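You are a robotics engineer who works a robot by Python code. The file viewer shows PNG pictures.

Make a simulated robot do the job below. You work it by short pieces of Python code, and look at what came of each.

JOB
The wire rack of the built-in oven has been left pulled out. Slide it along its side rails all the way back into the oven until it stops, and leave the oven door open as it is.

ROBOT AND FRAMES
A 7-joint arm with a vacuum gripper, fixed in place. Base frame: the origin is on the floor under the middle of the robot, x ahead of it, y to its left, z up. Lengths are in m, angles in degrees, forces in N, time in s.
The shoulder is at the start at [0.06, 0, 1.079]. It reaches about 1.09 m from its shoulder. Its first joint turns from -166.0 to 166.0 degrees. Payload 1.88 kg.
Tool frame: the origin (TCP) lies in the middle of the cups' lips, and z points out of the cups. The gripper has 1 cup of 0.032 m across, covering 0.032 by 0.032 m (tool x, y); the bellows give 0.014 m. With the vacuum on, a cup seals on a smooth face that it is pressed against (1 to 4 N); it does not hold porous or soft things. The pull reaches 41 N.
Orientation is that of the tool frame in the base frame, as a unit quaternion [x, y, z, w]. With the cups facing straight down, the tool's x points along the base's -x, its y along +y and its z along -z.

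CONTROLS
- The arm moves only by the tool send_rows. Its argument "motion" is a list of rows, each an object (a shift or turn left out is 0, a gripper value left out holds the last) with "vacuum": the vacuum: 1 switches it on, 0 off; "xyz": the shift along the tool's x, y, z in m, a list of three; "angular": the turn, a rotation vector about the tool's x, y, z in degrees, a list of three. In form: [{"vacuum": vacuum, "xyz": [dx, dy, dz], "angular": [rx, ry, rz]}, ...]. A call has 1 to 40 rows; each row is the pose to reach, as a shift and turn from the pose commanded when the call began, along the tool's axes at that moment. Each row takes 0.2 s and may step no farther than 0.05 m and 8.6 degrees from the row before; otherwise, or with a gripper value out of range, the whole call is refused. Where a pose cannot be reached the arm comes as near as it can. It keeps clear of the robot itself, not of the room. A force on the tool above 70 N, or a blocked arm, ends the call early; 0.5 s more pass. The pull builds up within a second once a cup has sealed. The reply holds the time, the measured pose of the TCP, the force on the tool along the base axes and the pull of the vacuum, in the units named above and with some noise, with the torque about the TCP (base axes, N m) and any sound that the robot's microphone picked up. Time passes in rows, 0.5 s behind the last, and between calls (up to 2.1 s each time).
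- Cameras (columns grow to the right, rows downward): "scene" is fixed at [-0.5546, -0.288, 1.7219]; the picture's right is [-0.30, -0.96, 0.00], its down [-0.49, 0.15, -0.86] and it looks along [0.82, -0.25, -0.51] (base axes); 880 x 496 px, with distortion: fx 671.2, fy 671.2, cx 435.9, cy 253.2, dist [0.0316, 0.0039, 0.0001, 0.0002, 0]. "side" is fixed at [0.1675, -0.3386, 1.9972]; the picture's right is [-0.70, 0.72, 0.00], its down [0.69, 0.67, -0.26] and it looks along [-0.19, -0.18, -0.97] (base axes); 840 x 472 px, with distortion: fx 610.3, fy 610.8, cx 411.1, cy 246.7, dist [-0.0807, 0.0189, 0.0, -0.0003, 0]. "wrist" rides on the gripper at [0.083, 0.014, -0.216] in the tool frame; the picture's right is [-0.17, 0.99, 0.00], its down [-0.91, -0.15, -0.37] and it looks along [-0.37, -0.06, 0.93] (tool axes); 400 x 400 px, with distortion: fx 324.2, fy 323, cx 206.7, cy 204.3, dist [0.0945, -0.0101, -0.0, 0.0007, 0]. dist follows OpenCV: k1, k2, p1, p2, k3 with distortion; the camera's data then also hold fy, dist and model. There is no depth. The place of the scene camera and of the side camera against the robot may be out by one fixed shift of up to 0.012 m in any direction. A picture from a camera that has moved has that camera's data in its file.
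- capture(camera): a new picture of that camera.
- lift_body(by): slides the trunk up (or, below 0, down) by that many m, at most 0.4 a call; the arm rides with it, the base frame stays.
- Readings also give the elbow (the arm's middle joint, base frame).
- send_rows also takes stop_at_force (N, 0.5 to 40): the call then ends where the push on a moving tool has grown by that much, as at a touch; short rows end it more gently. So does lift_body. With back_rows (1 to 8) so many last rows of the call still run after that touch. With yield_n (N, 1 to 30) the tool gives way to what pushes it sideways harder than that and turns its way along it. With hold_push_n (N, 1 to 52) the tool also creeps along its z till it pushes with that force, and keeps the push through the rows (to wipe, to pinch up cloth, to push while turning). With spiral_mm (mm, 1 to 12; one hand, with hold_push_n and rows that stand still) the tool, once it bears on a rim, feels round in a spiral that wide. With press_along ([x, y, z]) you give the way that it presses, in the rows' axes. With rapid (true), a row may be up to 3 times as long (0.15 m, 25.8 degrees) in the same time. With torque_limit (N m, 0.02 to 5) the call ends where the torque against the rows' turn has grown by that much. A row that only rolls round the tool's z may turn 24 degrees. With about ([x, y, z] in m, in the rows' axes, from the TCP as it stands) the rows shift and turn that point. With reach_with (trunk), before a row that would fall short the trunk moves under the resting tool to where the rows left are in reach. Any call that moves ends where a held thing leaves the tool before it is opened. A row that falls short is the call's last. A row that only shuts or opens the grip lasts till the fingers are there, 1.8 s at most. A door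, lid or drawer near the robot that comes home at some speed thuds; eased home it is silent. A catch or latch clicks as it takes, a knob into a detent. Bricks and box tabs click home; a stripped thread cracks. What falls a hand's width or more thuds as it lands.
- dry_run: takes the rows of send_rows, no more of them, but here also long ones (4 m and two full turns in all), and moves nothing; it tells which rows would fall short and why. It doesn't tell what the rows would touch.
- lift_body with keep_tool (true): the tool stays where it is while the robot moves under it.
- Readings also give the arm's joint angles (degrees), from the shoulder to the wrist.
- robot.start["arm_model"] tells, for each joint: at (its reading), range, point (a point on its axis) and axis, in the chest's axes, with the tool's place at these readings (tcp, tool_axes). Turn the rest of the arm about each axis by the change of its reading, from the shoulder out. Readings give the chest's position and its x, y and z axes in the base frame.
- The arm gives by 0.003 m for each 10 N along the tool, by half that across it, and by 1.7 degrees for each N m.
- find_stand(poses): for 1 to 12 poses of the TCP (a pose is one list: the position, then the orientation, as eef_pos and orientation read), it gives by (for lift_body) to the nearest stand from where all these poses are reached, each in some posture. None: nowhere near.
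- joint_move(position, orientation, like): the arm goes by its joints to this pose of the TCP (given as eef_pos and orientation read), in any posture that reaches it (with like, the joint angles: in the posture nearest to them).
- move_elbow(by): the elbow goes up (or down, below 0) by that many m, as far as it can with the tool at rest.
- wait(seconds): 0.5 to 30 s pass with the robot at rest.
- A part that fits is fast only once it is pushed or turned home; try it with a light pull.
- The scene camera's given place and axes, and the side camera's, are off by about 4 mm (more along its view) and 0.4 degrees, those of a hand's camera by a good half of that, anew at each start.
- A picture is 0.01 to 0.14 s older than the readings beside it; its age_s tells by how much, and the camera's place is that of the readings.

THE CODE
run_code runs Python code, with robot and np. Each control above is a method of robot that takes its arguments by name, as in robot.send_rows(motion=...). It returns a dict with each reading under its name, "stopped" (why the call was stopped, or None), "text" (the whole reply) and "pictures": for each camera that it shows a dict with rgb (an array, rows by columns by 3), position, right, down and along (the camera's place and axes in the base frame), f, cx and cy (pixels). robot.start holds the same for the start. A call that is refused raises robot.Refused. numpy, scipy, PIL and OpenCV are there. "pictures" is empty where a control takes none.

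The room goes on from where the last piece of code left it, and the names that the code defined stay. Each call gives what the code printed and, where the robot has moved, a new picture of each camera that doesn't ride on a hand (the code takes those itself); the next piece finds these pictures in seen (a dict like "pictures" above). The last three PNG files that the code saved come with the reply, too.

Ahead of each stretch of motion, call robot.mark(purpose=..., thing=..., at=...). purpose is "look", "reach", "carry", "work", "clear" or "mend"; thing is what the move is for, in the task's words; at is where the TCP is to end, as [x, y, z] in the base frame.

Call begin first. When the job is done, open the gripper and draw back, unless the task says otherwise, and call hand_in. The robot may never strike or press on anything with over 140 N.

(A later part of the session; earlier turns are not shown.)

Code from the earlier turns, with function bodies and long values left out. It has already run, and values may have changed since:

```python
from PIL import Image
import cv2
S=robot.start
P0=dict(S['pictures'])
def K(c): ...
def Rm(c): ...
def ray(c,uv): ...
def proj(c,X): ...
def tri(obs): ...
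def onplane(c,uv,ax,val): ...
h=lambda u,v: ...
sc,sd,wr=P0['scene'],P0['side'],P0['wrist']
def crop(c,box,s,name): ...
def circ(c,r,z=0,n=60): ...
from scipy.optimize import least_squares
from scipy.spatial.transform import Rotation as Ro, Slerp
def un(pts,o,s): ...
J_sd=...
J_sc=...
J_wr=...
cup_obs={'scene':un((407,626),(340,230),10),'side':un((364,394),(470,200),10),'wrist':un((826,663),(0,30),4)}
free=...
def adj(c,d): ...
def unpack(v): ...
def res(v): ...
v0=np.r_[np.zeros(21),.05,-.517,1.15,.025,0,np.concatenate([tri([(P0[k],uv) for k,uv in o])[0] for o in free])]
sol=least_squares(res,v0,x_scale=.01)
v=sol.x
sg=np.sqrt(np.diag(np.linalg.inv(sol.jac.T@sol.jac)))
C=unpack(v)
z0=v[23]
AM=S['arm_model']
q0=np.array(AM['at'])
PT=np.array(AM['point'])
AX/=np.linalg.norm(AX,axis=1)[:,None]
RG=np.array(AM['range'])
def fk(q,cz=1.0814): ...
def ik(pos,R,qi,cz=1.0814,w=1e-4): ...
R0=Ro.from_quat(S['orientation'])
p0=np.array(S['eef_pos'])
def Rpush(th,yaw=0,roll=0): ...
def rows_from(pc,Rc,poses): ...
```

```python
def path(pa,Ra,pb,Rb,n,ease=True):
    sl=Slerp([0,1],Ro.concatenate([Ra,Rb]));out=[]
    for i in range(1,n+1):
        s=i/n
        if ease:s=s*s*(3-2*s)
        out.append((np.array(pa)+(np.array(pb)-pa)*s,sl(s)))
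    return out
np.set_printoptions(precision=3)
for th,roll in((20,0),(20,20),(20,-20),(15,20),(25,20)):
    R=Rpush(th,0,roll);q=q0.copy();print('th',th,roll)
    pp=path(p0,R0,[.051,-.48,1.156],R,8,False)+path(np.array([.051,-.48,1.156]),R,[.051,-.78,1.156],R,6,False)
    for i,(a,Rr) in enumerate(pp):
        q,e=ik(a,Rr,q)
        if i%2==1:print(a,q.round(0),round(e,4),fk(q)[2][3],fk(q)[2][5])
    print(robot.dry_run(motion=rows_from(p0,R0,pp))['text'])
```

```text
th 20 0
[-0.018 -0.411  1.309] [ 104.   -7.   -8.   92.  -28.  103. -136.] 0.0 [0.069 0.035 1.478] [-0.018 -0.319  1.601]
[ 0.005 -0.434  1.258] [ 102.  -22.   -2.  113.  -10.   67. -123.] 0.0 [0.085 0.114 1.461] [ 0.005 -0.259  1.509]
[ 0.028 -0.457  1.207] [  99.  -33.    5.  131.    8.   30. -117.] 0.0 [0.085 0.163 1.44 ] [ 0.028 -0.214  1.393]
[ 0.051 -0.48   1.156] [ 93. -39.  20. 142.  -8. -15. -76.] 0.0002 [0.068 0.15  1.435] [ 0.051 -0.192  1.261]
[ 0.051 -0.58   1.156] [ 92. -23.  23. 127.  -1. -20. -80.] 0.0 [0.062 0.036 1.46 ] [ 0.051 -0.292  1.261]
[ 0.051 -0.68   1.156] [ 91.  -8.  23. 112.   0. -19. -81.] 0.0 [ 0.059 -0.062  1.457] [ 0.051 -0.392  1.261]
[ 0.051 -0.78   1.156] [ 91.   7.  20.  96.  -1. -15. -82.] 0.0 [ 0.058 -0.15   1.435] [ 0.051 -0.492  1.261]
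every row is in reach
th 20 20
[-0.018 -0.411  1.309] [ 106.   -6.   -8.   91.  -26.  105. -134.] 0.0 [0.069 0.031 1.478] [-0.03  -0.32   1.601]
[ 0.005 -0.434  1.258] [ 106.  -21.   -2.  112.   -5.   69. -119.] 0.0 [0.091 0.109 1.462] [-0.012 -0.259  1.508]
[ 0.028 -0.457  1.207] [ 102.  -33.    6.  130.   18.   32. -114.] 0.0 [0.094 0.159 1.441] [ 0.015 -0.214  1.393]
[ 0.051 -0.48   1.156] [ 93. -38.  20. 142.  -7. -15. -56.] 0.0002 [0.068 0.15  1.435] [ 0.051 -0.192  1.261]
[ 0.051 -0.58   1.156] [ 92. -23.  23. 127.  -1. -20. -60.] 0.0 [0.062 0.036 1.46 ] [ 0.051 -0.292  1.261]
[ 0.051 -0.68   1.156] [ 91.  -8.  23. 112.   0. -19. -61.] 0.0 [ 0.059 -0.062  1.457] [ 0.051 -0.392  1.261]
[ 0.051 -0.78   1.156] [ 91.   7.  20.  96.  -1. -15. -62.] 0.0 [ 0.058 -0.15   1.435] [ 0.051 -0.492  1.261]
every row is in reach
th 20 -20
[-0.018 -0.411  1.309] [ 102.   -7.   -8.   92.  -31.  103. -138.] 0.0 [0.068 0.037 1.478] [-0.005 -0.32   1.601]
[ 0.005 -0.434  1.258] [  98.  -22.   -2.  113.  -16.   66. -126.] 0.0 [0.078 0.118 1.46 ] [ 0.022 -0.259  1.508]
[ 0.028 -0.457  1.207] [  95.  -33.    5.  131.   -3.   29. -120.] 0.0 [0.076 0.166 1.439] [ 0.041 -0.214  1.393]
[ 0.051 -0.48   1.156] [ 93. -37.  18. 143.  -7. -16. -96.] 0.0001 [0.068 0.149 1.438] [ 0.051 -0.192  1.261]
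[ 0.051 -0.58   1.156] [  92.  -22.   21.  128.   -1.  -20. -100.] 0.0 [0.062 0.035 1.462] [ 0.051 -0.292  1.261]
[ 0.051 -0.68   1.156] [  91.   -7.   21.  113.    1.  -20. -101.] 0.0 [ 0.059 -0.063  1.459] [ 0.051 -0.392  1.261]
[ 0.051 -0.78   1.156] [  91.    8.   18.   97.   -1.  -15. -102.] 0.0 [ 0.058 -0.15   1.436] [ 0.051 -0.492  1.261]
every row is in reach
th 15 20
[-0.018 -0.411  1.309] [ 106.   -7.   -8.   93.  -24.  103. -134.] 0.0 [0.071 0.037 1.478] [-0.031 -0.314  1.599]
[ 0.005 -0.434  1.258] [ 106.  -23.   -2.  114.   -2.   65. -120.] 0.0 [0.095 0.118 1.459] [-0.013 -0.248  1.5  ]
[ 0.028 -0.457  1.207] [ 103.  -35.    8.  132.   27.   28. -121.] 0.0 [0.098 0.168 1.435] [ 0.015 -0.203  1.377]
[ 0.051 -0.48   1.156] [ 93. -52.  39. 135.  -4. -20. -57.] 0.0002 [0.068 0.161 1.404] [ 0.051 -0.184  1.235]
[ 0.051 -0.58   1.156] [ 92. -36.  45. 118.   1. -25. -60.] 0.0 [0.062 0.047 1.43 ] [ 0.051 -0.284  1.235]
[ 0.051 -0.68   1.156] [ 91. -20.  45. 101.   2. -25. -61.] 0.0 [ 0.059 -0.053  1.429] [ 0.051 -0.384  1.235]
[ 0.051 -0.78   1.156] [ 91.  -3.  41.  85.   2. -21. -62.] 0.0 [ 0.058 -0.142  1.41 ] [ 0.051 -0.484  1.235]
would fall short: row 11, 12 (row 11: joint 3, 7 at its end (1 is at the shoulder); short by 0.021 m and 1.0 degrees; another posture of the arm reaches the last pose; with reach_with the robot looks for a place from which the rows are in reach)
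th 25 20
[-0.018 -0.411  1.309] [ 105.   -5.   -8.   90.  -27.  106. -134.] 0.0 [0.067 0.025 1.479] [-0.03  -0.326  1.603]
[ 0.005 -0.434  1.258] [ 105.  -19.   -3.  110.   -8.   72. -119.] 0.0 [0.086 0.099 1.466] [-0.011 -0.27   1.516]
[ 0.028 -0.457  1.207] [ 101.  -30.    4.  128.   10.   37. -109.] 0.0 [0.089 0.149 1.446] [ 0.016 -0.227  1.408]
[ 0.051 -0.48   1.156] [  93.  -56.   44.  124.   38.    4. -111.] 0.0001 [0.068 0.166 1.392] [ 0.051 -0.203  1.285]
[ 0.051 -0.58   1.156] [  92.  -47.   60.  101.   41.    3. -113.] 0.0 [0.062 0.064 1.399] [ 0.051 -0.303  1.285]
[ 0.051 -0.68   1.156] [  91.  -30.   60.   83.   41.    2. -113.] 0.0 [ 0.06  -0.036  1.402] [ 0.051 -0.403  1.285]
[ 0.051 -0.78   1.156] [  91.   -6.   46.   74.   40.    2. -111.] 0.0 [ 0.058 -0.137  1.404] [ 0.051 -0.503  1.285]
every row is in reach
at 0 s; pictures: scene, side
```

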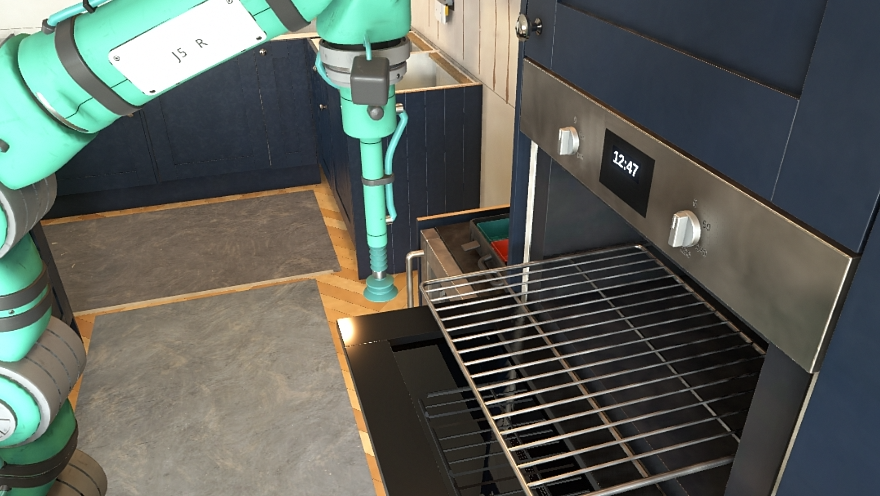

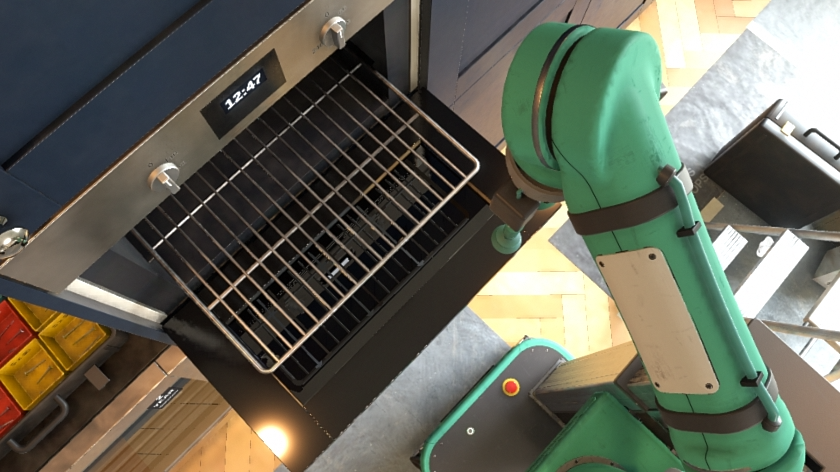

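```python
for dz,th in((-.15,15),(-.2,15),(-.2,12),(-.24,10)):
    R=Rpush(th);q=q0.copy();print('dz',dz,'th',th);cz=1.0814+dz
    pp=path(p0+[0,0,dz],R0,[.051,-.48,1.156],R,8,False)+path(np.array([.051,-.48,1.156]),R,[.051,-.78,1.156],R,6,False)
    for i,(a,Rr) in enumerate(pp):
        q,e=ik(a,Rr,q,cz)
        if i%2==1:print(a,q.round(0),round(e,4),fk(q,cz)[2][3],fk(q,cz)[2][5])
```

```text
dz -0.15 th 15
[-0.018 -0.411  1.197] [ 104.   -4.  -11.   87.  -31.  110. -139.] 0.0 [0.067 0.027 1.329] [-0.018 -0.313  1.486]
[ 0.005 -0.434  1.183] [ 103.  -18.   -8.  105.  -13.   76. -125.] 0.0 [0.085 0.111 1.313] [ 0.005 -0.248  1.426]
[ 0.028 -0.457  1.17 ] [  99.  -30.   -3.  122.    2.   42. -116.] 0.0 [0.088 0.174 1.288] [ 0.028 -0.203  1.34 ]
[ 0.051 -0.48   1.156] [  93.  -45.   16.  129.   28.    6. -122.] 0.0001 [0.07  0.199 1.264] [ 0.051 -0.184  1.235]
[ 0.051 -0.58   1.156] [  92.  -40.   38.  105.   37.    3. -129.] 0.0 [0.064 0.097 1.28 ] [ 0.051 -0.284  1.235]
[ 0.051 -0.68   1.156] [  91.  -27.   44.   87.   39.    2. -130.] 0.0 [ 0.06  -0.003  1.285] [ 0.051 -0.384  1.235]
[ 0.051 -0.78   1.156] [  91.   -6.   32.   77.   37.    2. -128.] 0.0 [ 0.058 -0.103  1.286] [ 0.051 -0.484  1.235]
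dz -0.2 th 15
[-0.018 -0.411  1.159] [ 104.   -3.  -12.   84.  -32.  112. -140.] 0.0 [0.066 0.022 1.279] [-0.018 -0.313  1.449]
[ 0.005 -0.434  1.158] [ 103.  -16.  -10.  101.  -15.   81. -126.] 0.0 [0.084 0.103 1.266] [ 0.005 -0.248  1.401]
[ 0.028 -0.457  1.157] [  99.  -28.   -6.  117.   -1.   48. -116.] 0.0 [0.087 0.168 1.242] [ 0.028 -0.203  1.327]
[ 0.051 -0.48   1.156] [  93.  -35.   -1.  130.   12.   13. -109.] 0.0 [0.071 0.199 1.225] [ 0.051 -0.184  1.235]
[ 0.051 -0.58   1.156] [  92.  -22.    3.  119.   19.    6. -113.] 0.0 [0.064 0.099 1.264] [ 0.051 -0.284  1.235]
[ 0.051 -0.68   1.156] [  91.   -8.    6.  105.   23.    4. -115.] 0.0 [ 0.06  -0.002  1.276] [ 0.051 -0.384  1.235]
[ 0.051 -0.78   1.156] [  91.    9.    1.   91.   12.    6. -105.] 0.0 [ 0.058 -0.101  1.265] [ 0.051 -0.484  1.235]
dz -0.2 th 12
[-0.018 -0.411  1.159] [ 104.   -4.  -12.   85.  -31.  111. -140.] 0.0 [0.067 0.026 1.279] [-0.018 -0.309  1.448]
[ 0.005 -0.434  1.158] [ 103.  -17.   -9.  103.  -13.   78. -126.] 0.0 [0.086 0.11  1.264] [ 0.005 -0.242  1.396]
[ 0.028 -0.457  1.157] [  99.  -29.   -6.  119.    1.   45. -117.] 0.0 [0.089 0.175 1.238] [ 0.028 -0.196  1.317]
[ 0.051 -0.48   1.156] [  93.  -39.    4.  131.   24.    8. -118.] 0.0001 [0.071 0.203 1.22 ] [ 0.051 -0.181  1.22 ]
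[ 0.051 -0.58   1.156] [  92.  -35.   26.  108.   37.    4. -129.] 0.0001 [0.064 0.103 1.244] [ 0.051 -0.281  1.22 ]
[ 0.051 -0.68   1.156] [  91.  -23.   34.   90.   39.    2. -131.] 0.0 [0.061 0.003 1.249] [ 0.051 -0.381  1.22 ]
[ 0.051 -0.78   1.156] [  91.   -2.   22.   81.   37.    2. -128.] 0.0 [ 0.059 -0.097  1.251] [ 0.051 -0.481  1.22 ]
dz -0.24 th 10
[-0.018 -0.411  1.129] [ 104.   -3.  -12.   84.  -32.  113. -140.] 0.0 [0.066 0.024 1.239] [-0.018 -0.307  1.417]
[ 0.005 -0.434  1.138] [ 103.  -16.  -11.  100.  -14.   80. -126.] 0.0 [0.086 0.108 1.224] [ 0.005 -0.238  1.372]
[ 0.028 -0.457  1.147] [ 100.  -28.   -7.  116.    1.   47. -117.] 0.0 [0.09  0.174 1.199] [ 0.028 -0.192  1.3  ]
[ 0.051 -0.48   1.156] [  93.  -36.   -1.  129.   17.   10. -113.] 0.0 [0.071 0.204 1.182] [ 0.051 -0.179  1.209]
[ 0.051 -0.58   1.156] [  92.  -27.   12.  113.   32.    4. -124.] 0.0001 [0.064 0.106 1.217] [ 0.051 -0.279  1.209]
[ 0.051 -0.68   1.156] [  91.  -17.   21.   94.   36.    3. -128.] 0.0 [0.061 0.006 1.224] [ 0.051 -0.379  1.209]
[ 0.051 -0.78   1.156] [  91.    4.    8.   86.   29.    3. -120.] 0.0001 [ 0.059 -0.094  1.223] [ 0.051 -0.479  1.209]
at 0 s; pictures: none, as the robot has not moved
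```

```python
RP=Rpush(19);pre=np.array([.058,-.482,1.155])
n=18;sl=Slerp([0,1],Ro.concatenate([R0,RP]));sm=lambda s:(lambda t:t*t*(3-2*t))(min(max(s,0),1))
reach=[]
for i in range(1,n+1):
    s=sm(i/n);a=p0+(pre-p0)*s
    a[0]=p0[0]+(.060-p0[0])*sm(i/n/.72)+(pre[0]-.060)*sm((i/n-.8)/.2)
    reach.append((a,sl(s)))
q=q0.copy()
for a,Rr in reach:
    q,e=ik(a,Rr,q);print(a,q.round(0),round(e,4))
pp=reach+path(pre,RP,[.055,-.79,1.155],RP,16,False)
print(robot.dry_run(motion=rows_from(p0,R0,pp))['text'])
```

```text
[-0.039 -0.389  1.358] [ 104.   10.  -12.   69.  -61.  149. -165.] 0.0
[-0.034 -0.392  1.353] [ 104.    8.  -12.   72.  -55.  142. -160.] 0.0
[-0.027 -0.396  1.345] [ 103.    5.  -12.   76.  -48.  133. -152.] 0.0
[-0.018 -0.4    1.334] [ 103.    1.  -11.   81.  -41.  123. -145.] 0.0
[-0.007 -0.406  1.321] [ 101.   -3.  -10.   87.  -34.  113. -138.] 0.0
[ 0.004 -0.413  1.307] [ 100.   -8.   -8.   94.  -28.  101. -131.] 0.0
[ 0.016 -0.42   1.291] [  99.  -13.   -7.  101.  -23.   90. -125.] 0.0
[ 0.027 -0.428  1.275] [  97.  -17.   -5.  107.  -18.   78. -120.] 0.0
[ 0.038 -0.435  1.258] [  95.  -22.   -3.  114.  -14.   65. -114.] 0.0
[ 0.047 -0.443  1.241] [  93.  -26.   -1.  120.  -11.   53. -109.] 0.0
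[ 0.054 -0.451  1.224] [  92.  -30.    1.  126.   -8.   41. -104.] 0.0
[ 0.058 -0.458  1.208] [ 91. -32.   4. 131.  -6.  29. -99.] 0.0
[ 0.06  -0.464  1.194] [ 90. -34.   6. 136.  -4.  17. -95.] 0.0
[ 0.06  -0.47   1.181] [ 90. -36.   9. 139.  -0.   6. -93.] 0.0
[ 0.06  -0.475  1.17 ] [ 90. -36.  12. 142.  -2.  -4. -87.] 0.0001
[ 0.059 -0.479  1.162] [ 90. -36.  14. 143.   1. -11. -85.] 0.0
[ 0.058 -0.481  1.157] [ 91. -36.  16. 144.   2. -16. -84.] 0.0
[ 0.058 -0.482  1.155] [ 91. -36.  17. 144.   2. -18. -83.] 0.0
every row is in reach
at 0 s; pictures: scene, side
```

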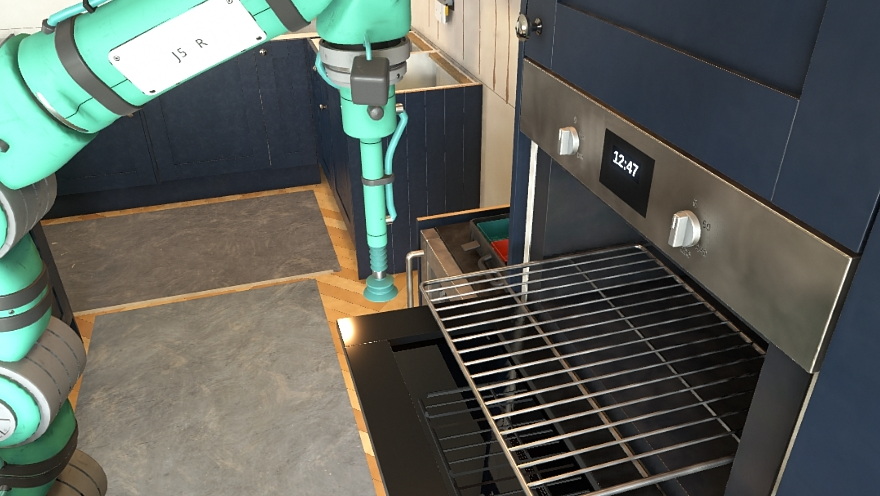

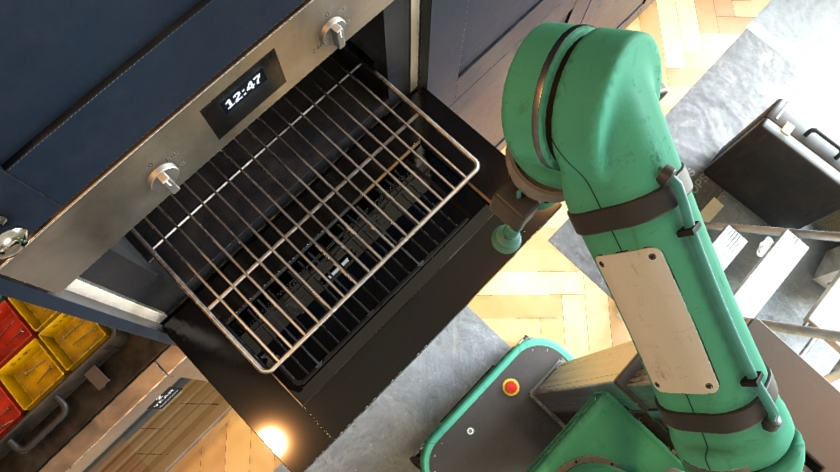

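```python
robot.mark(purpose='reach',thing='wire rack',at=pre.tolist())
r=robot.send_rows(motion=[dict(m,vacuum=0) for m in rows_from(p0,R0,reach)])
print(r['text'])
w1=robot.capture(camera='wrist')['pictures']['wrist']
def overlay(c,lines,name,s=3):
    im=cv2.resize(np.ascontiguousarray(c['rgb']),None,fx=s,fy=s,interpolation=cv2.INTER_CUBIC)
    for L in lines:
        for u in proj(c,L): cv2.circle(im,tuple(int(x) for x in np.round((u+.5)*s-.5)),2,(255,0,0),-1)
    Image.fromarray(im).save(name)
W=np.array(v[21:24])+np.outer((7.5-np.arange(16))*v[24],[1,v[25],0])
overlay(w1,[W],'a.png')
```

```text
clock: 4.7
eef_pos: [0.0581, -0.4813, 1.155]
orientation: [-0.002, 0.814, -0.581, 0.0]
ft_force: [0.2, 0.1, 0.4]
ft_torque: [-0.01, 0.01, 0.04]
pull: 0.1
joint angles: [90.5, -36.0, 17.1, 143.9, 2.9, -18.5, -83.8]
elbow: [0.0624, 0.1457, 1.441]
joints allow a turn about the tool's z of: [360.0, -80.0]
trunk travel left (down, up): [-0.522, 0.068]
chest position: [-0.0003, -0.0, 1.0814]
chest axes: [[1.0, 0.0, 0.0002], [0.0, 1.0, -0.0001], [-0.0002, 0.0001, 1.0]]
at 5 s; pictures: scene, side, a.png
```

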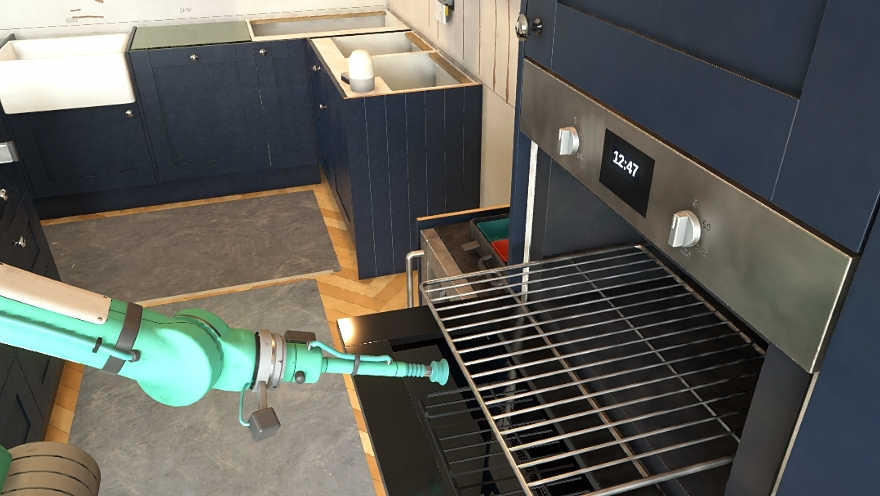

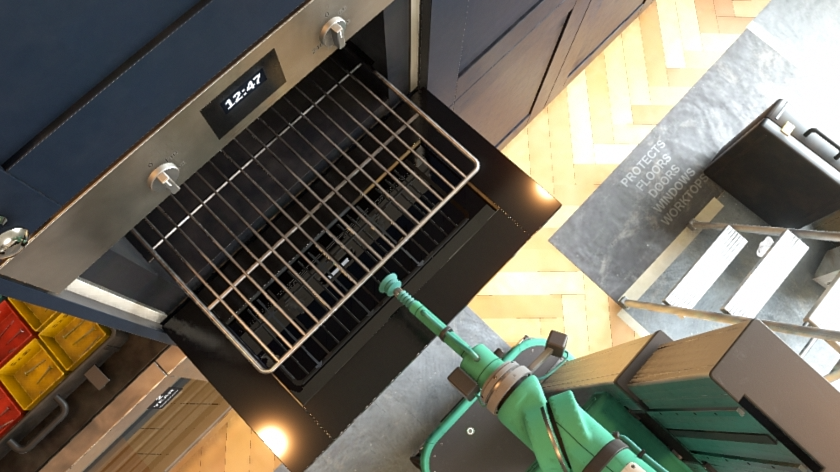

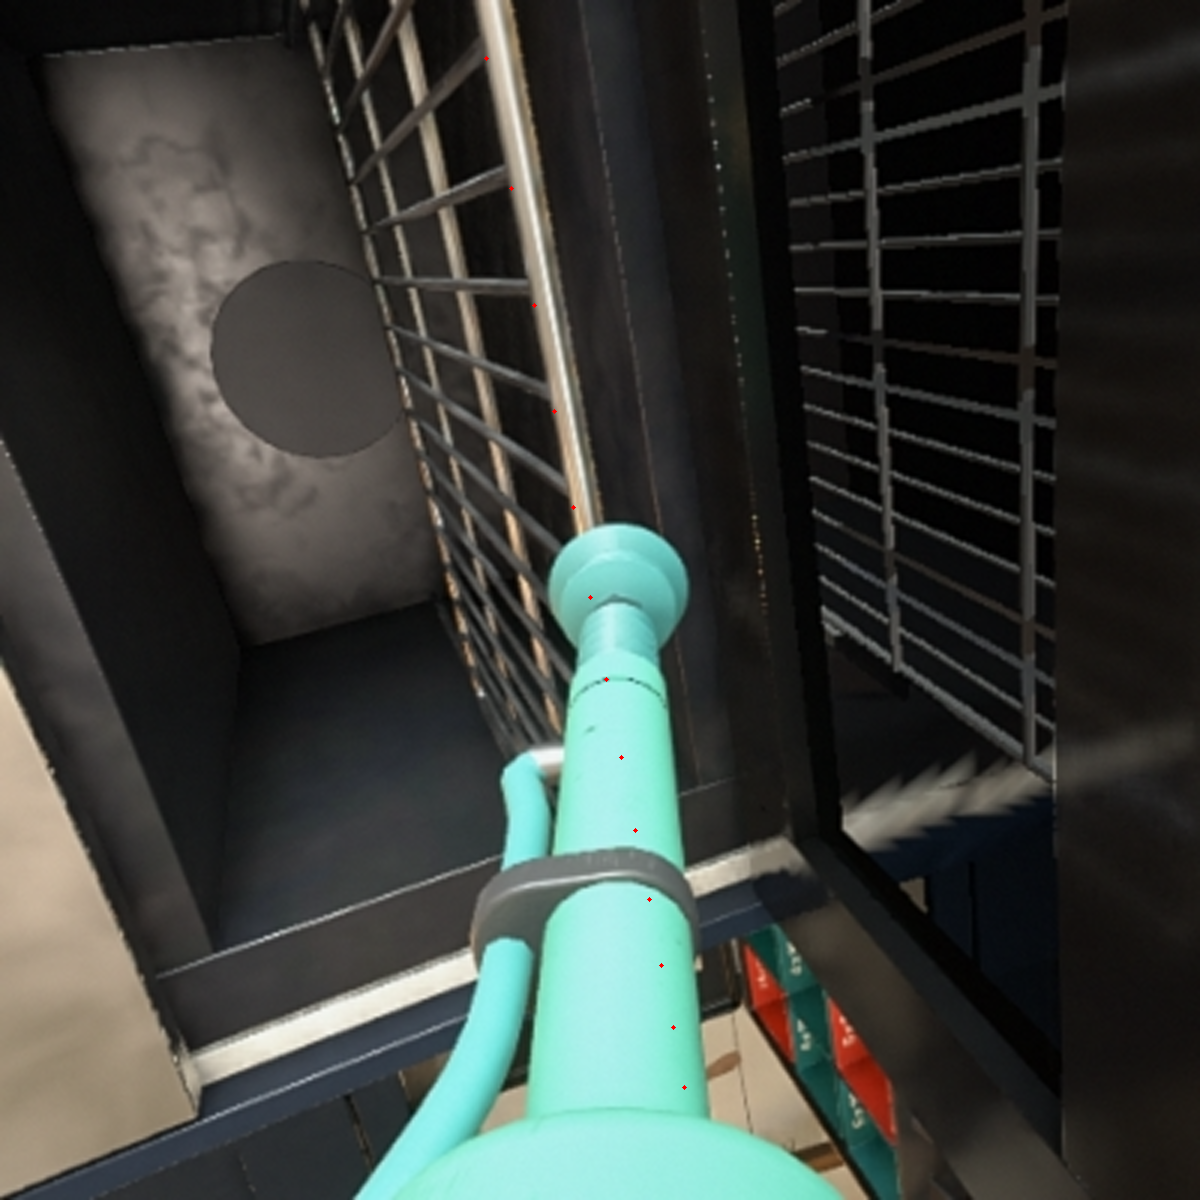

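```python
np.set_printoptions(precision=4)
t3=lambda u,v_:un((u,v_),(0,0),3)
for uv in((495,0),(520,150),(546,300),(572,440),(587,520)):print(onplane(w1,t3(*uv),1,-.508))
print('cup px',proj(w1,r['eef_pos'])*3+1, 'seen ~ (618,587)')
for y in(-1.10,-1.13,-1.16,-1.19):print(y,onplane(w1,t3(45,57),1,y),onplane(w1,t3(243,645),1,y),onplane(w1,t3(310,358),1,y))
print('cavity front top far',tri([(w1,t3(212,952)),(C['scene'],un((586,10),(400,200),4))]))
for x in(.27,.275,.28):print(onplane(w1,t3(212,952),0,x),onplane(C['scene'],un((580,150),(400,200),4),0,x),onplane(C['side'],un((130,1000),(100,20),4),0,x))
print('rail front',onplane(C['side'],un((197,967),(100,20),4),2,1.15),onplane(C['side'],un((1095,165),(100,20),4),2,1.15))
```

```text
[-0.0691 -0.508   1.1521]
[-0.0417 -0.508   1.1528]
[-0.0103 -0.508   1.1534]
[ 0.023  -0.508   1.1535]
[ 0.0439 -0.508   1.1535]
cup px [[624.3016 602.216 ]] seen ~ (618,587)
-1.1 [-0.1731 -1.1     1.3029] [ 0.2489 -1.1     1.3136] [ 0.0359 -1.1     1.1984]
-1.13 [-0.1785 -1.13    1.3062] [ 0.2589 -1.13    1.3173] [ 0.0381 -1.13    1.1978]
-1.16 [-0.1838 -1.16    1.3095] [ 0.2688 -1.16    1.3209] [ 0.0403 -1.16    1.1973]
-1.19 [-0.1892 -1.19    1.3128] [ 0.2788 -1.19    1.3246] [ 0.0425 -1.19    1.1968]
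cavity front top far (array([ 0.225 , -0.6763,  1.3006]), [[6.4, -13.9], [-8.7, -8.7]])
[ 0.27   -0.7187  1.3238] [ 0.27   -0.7174  1.1981] [ 0.27   -0.6633  1.3443]
[ 0.275  -0.7262  1.3257] [ 0.275 -0.72   1.195] [ 0.275  -0.6782  1.3145]
[ 0.28   -0.7338  1.3276] [ 0.28   -0.7226  1.1918] [ 0.28   -0.6932  1.2847]
rail front [ 0.2774 -0.7526  1.15  ] [-0.1791 -0.7507  1.15  ]
at 5 s; pictures: none, as the robot has not moved
```

```python
robot.mark(purpose='work',thing='wire rack',at=[.056,-.60,1.152])
pp=[(np.array([.057,-.490,1.1535]),RP),(np.array([.056,-.498,1.152]),RP)]+path(np.array([.056,-.498,1.152]),RP,[.056,-.60,1.152],RP,20,False)
r=robot.send_rows(motion=rows_from(pre,RP,pp),stop_at_force=20)
print(r['stopped'],r['text'])
w2=robot.capture(camera='wrist')['pictures']['wrist']
overlay(w2,[],'a.png',2)
```

```text
None clock: 9.9
eef_pos: [0.0566, -0.6011, 1.1497]
orientation: [-0.002, 0.814, -0.581, 0.0]
ft_force: [0.0, 2.8, -0.3]
ft_torque: [0.0, 0.04, -0.03]
pull: 0.0
joint angles: [90.7, -17.6, 21.1, 126.0, 3.8, -23.6, -82.4]
elbow: [0.0597, 0.0062, 1.4617]
joints allow a turn about the tool's z of: [250.0, -90.0]
trunk travel left (down, up): [-0.522, 0.068]
chest position: [0.0004, -0.0007, 1.0788]
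chest axes: [[1.0, 0.0, 0.0002], [0.0, 1.0, -0.0001], [-0.0002, 0.0001, 1.0]]
at 10 s; pictures: scene, side, a.png
```

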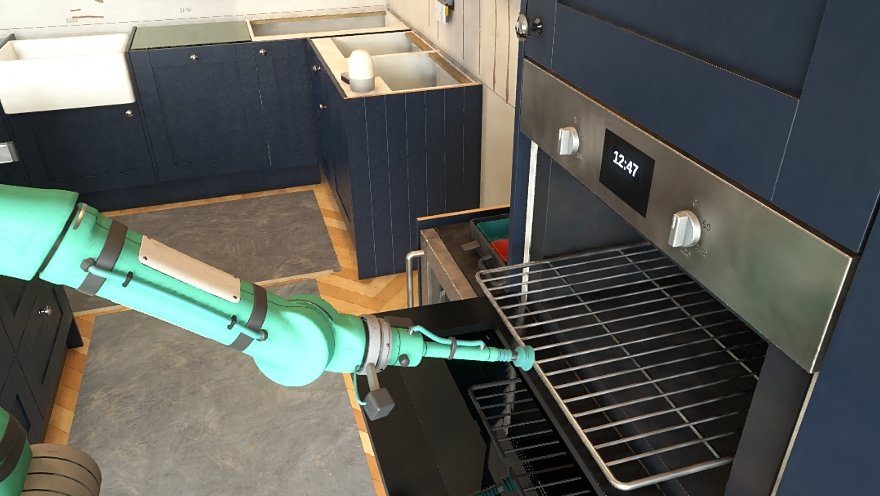

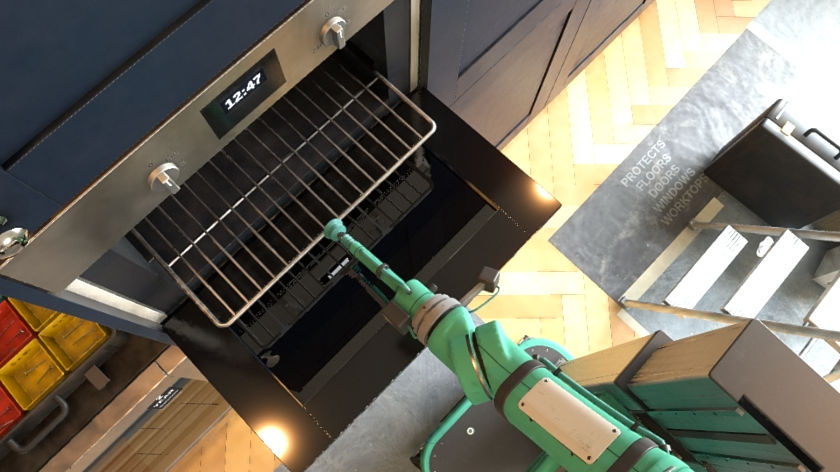

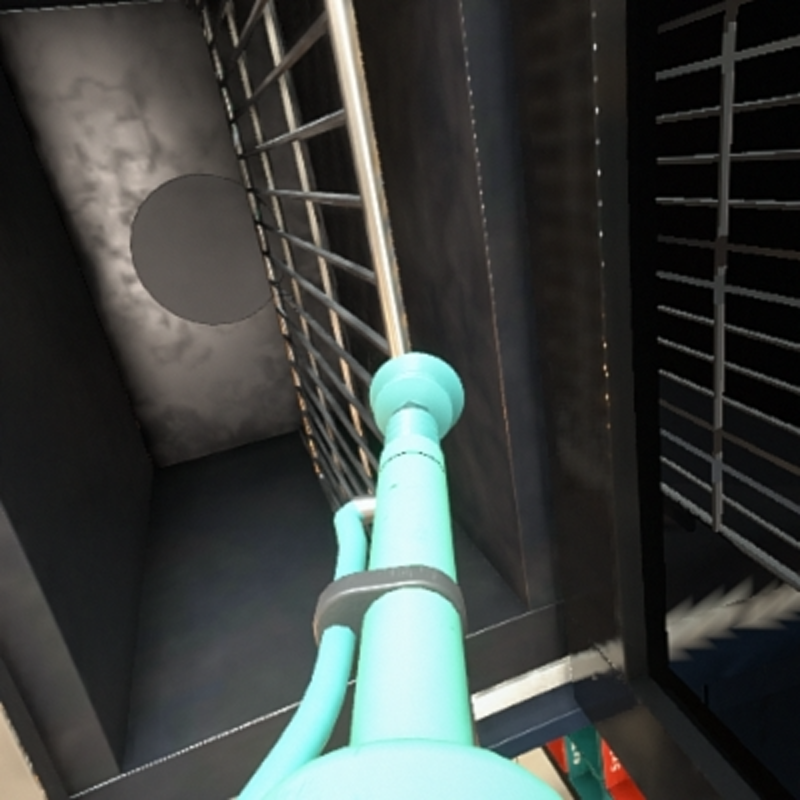

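```python
robot.mark(purpose='work',thing='wire rack',at=[.056,-.77,1.152])
pc=np.array([.056,-.60,1.152])
pp=path(pc,RP,[.056,-.80,1.153],RP,40,False)
r=robot.send_rows(motion=rows_from(pc,RP,pp),stop_at_force=10)
print(r['stopped'],r['text'])
w3=robot.capture(camera='wrist')['pictures']['wrist']
overlay(w3,[],'a.png',3)
```

```text
stopped in row 36: the force on the tool changed by as much as was asked; the commanded pose now lies on the row's line, as far along as the tool got clock: 17.8
eef_pos: [0.0555, -0.7695, 1.1497]
orientation: [-0.002, 0.814, -0.58, 0.0]
ft_force: [0.6, 7.8, -0.3]
ft_torque: [-0.03, 0.03, -0.01]
pull: 0.1
joint angles: [90.6, 6.5, 19.2, 99.2, 2.6, -18.4, -83.8]
elbow: [0.0591, -0.1429, 1.4338]
joints allow a turn about the tool's z of: [250.0, -80.0]
trunk travel left (down, up): [-0.519, 0.071]
chest position: [0.0005, -0.0007, 1.0788]
chest axes: [[1.0, 0.0, 0.0001], [0.0, 1.0, -0.0001], [-0.0001, 0.0001, 1.0]]
heard: thud
stopped in row 36: the force on the tool changed by as much as was asked; the commanded pose now lies on the row's line, as far along as the tool got
at 18 s; pictures: scene, side, a.png
```

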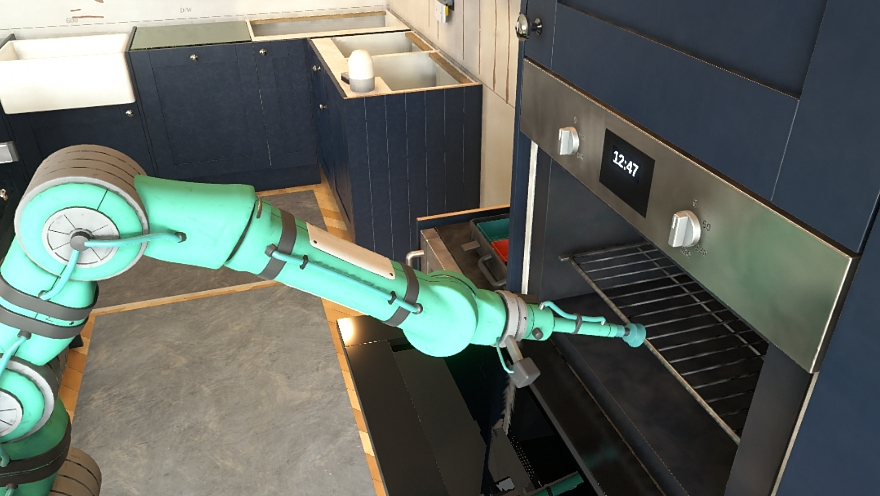

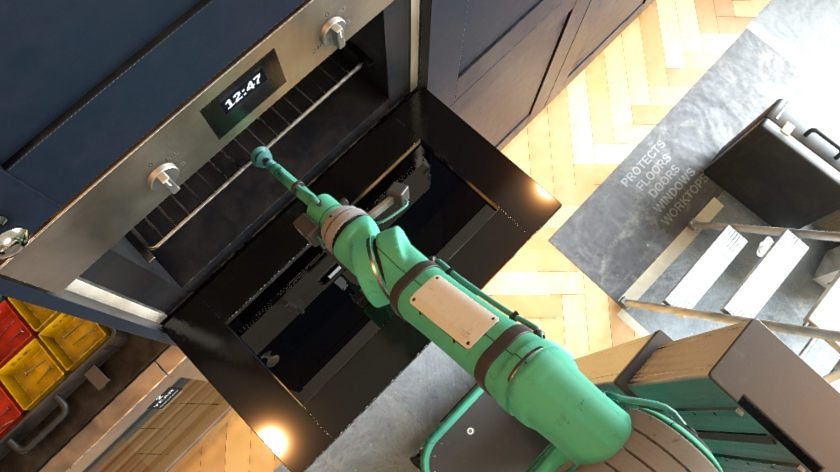

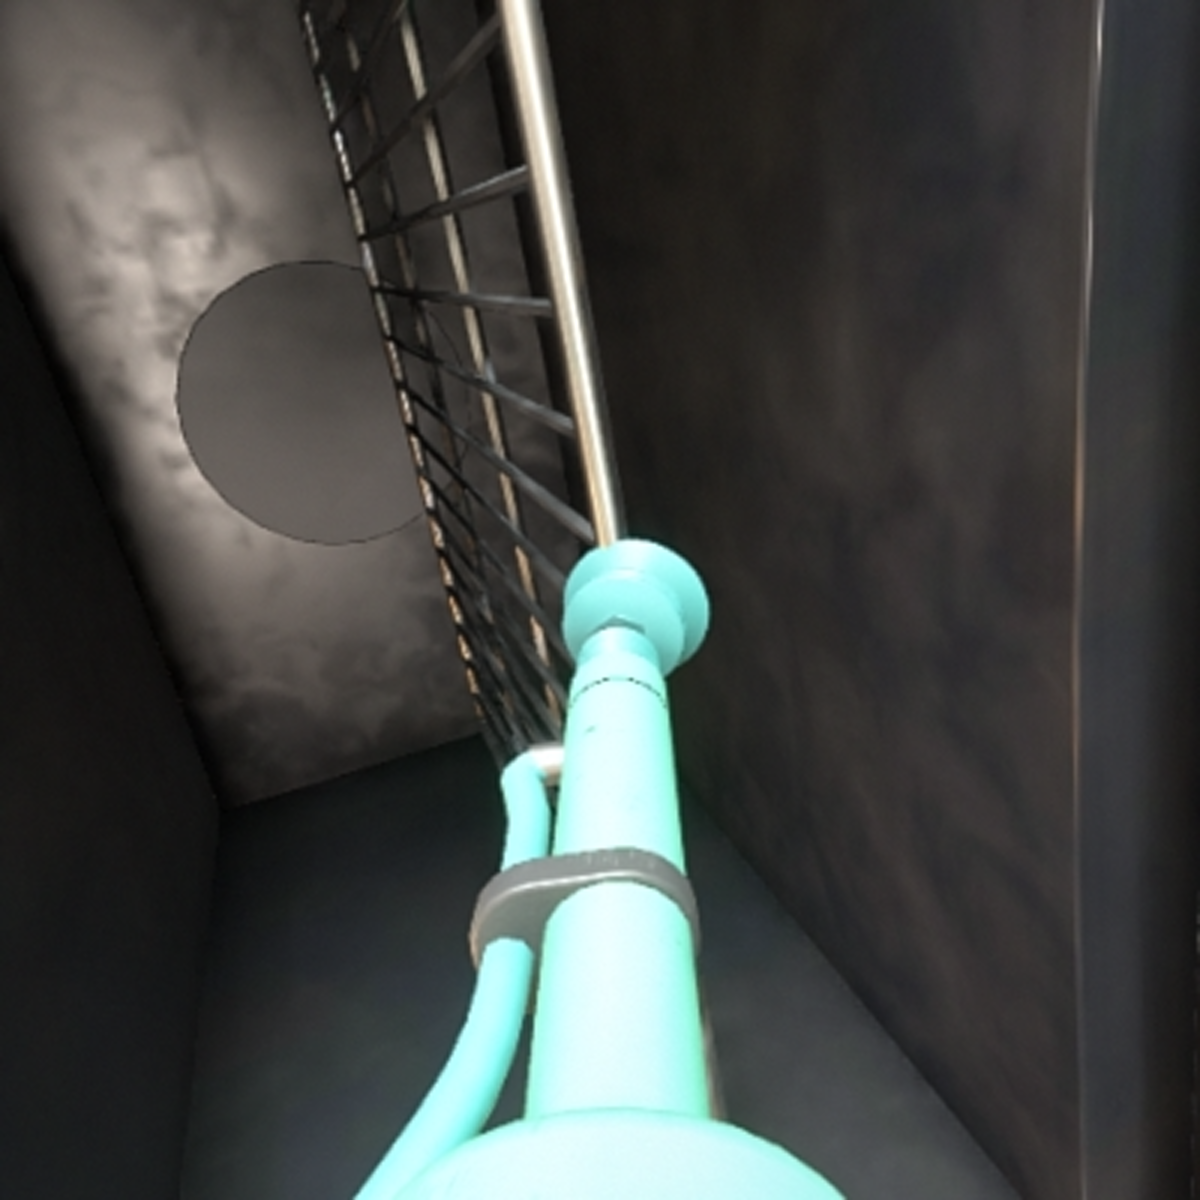

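```python
print('back wall top corner',tri([(w1,t3(243,646)),(w2,h(158,468)),(w3,t3(222,810))]))
print('fan disc',tri([(w1,t3(313,358)),(w2,h(209,249)),(w3,t3(326,403))]))
for uv in((157,247),(200,208),(300,119),(355,69)):print('front bar',onplane(C['side'],uv,2,1.154))
for uv in((600,291),(700,400)):print('front bar sc',onplane(C['scene'],uv,2,1.154))
crop(seen['side'],(110,30,430,300),4,'a.png');crop(seen['scene'],(520,200,800,470),4,'b.png')
```

```text
back wall top corner (array([ 0.2677, -1.149 ,  1.3186]), [[0.7, 0.4], [-1.5, -0.7], [0.9, 0.3]])
fan disc (array([ 0.0421, -1.1662,  1.195 ]), [[0.1, 0.4], [-0.5, -0.6], [0.5, 0.2]])
front bar [ 0.2547 -0.7586  1.154 ]
front bar [ 0.1717 -0.7585  1.154 ]
front bar [-0.0286 -0.7574  1.154 ]
front bar [-0.1473 -0.7591  1.154 ]
front bar sc [ 0.1656 -0.7627  1.154 ]
front bar sc [-0.077  -0.7609  1.154 ]
at 18 s; pictures: a.png, b.png
```

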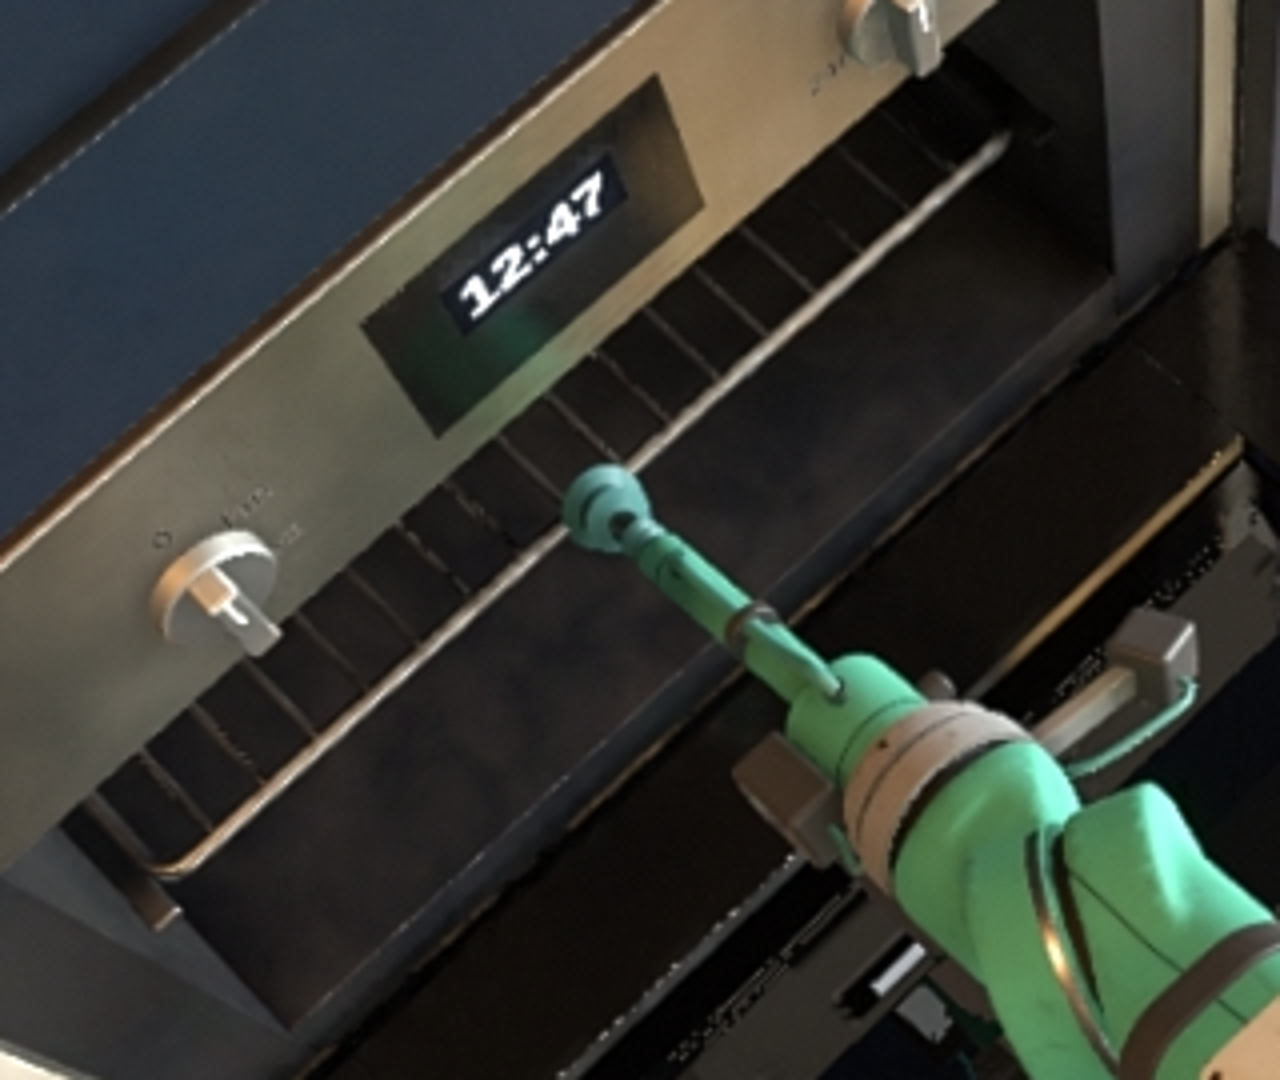

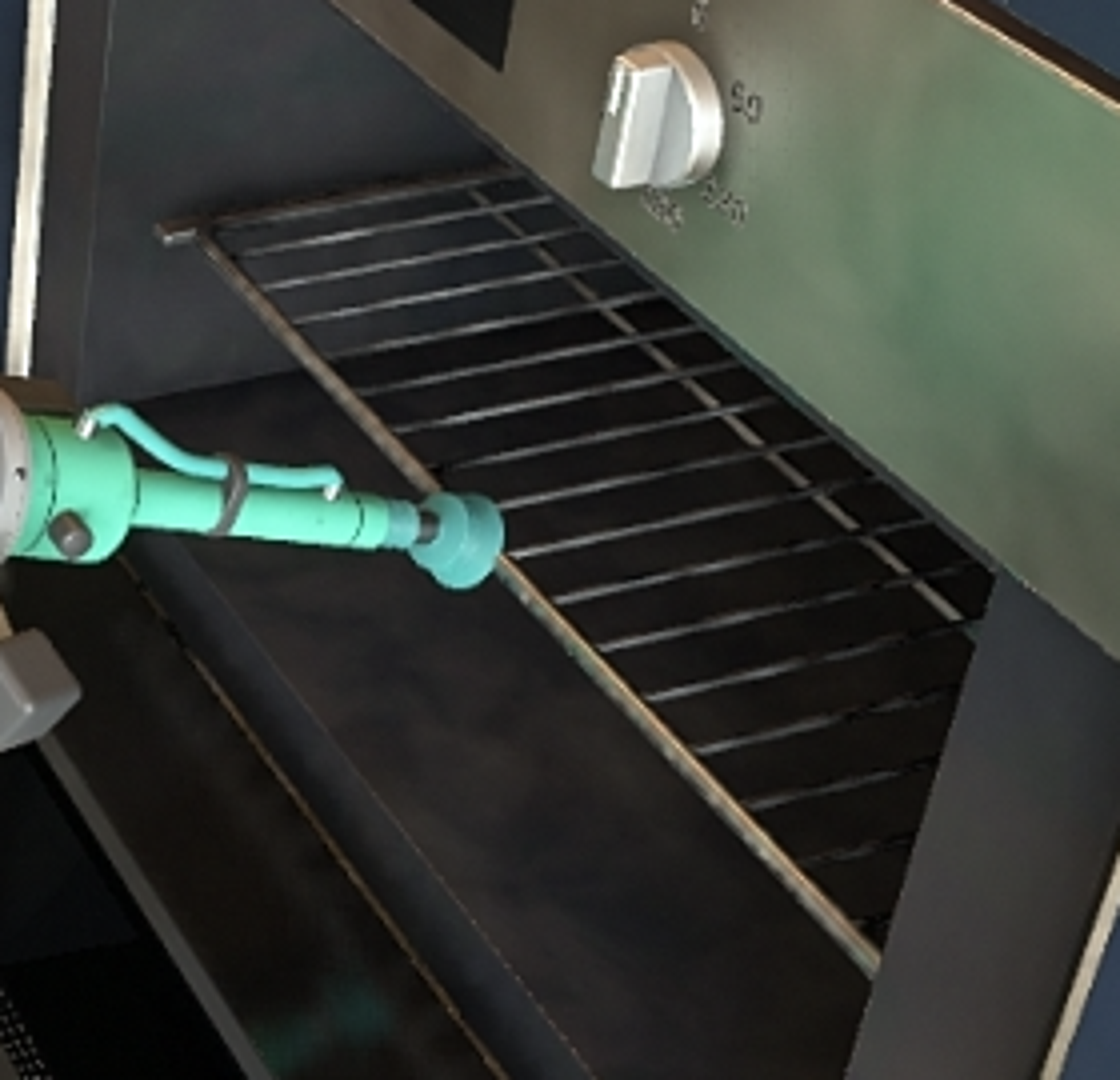

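```python
pc=np.array(r['eef_pos']);end=np.array([.056,-.58,1.17])
rows=rows_from(pc,RP,path(pc,RP,end,RP,10))
d=robot.dry_run(motion=rows)['text'];print(d)
if 'every row' in d:
    robot.mark(purpose='clear',thing='wire rack',at=end.tolist())
    r=robot.send_rows(motion=[dict(m,vacuum=0) for m in rows]);print(r['text'])
    c=robot.capture(camera='side')['pictures']['side'];crop(c,(110,30,430,300),4,'a.png')
    c=robot.capture(camera='scene')['pictures']['scene'];crop(c,(520,200,800,470),4,'b.png')
```

```text
every row is in reach
clock: 20.1
eef_pos: [0.0562, -0.5809, 1.1713]
orientation: [-0.002, 0.814, -0.581, 0.0]
ft_force: [0.2, 1.3, 0.7]
ft_torque: [-0.04, -0.02, -0.03]
pull: 0.1
joint angles: [90.7, -22.8, 20.9, 127.2, 2.1, -18.9, -83.1]
elbow: [0.0602, 0.0413, 1.4582]
joints allow a turn about the tool's z of: [250.0, -90.0]
trunk travel left (down, up): [-0.519, 0.071]
chest position: [0.0004, -0.0007, 1.0788]
chest axes: [[1.0, 0.0, 0.0002], [0.0, 1.0, -0.0001], [-0.0002, 0.0001, 1.0]]
at 20 s; pictures: scene, side, a.png, b.png
```

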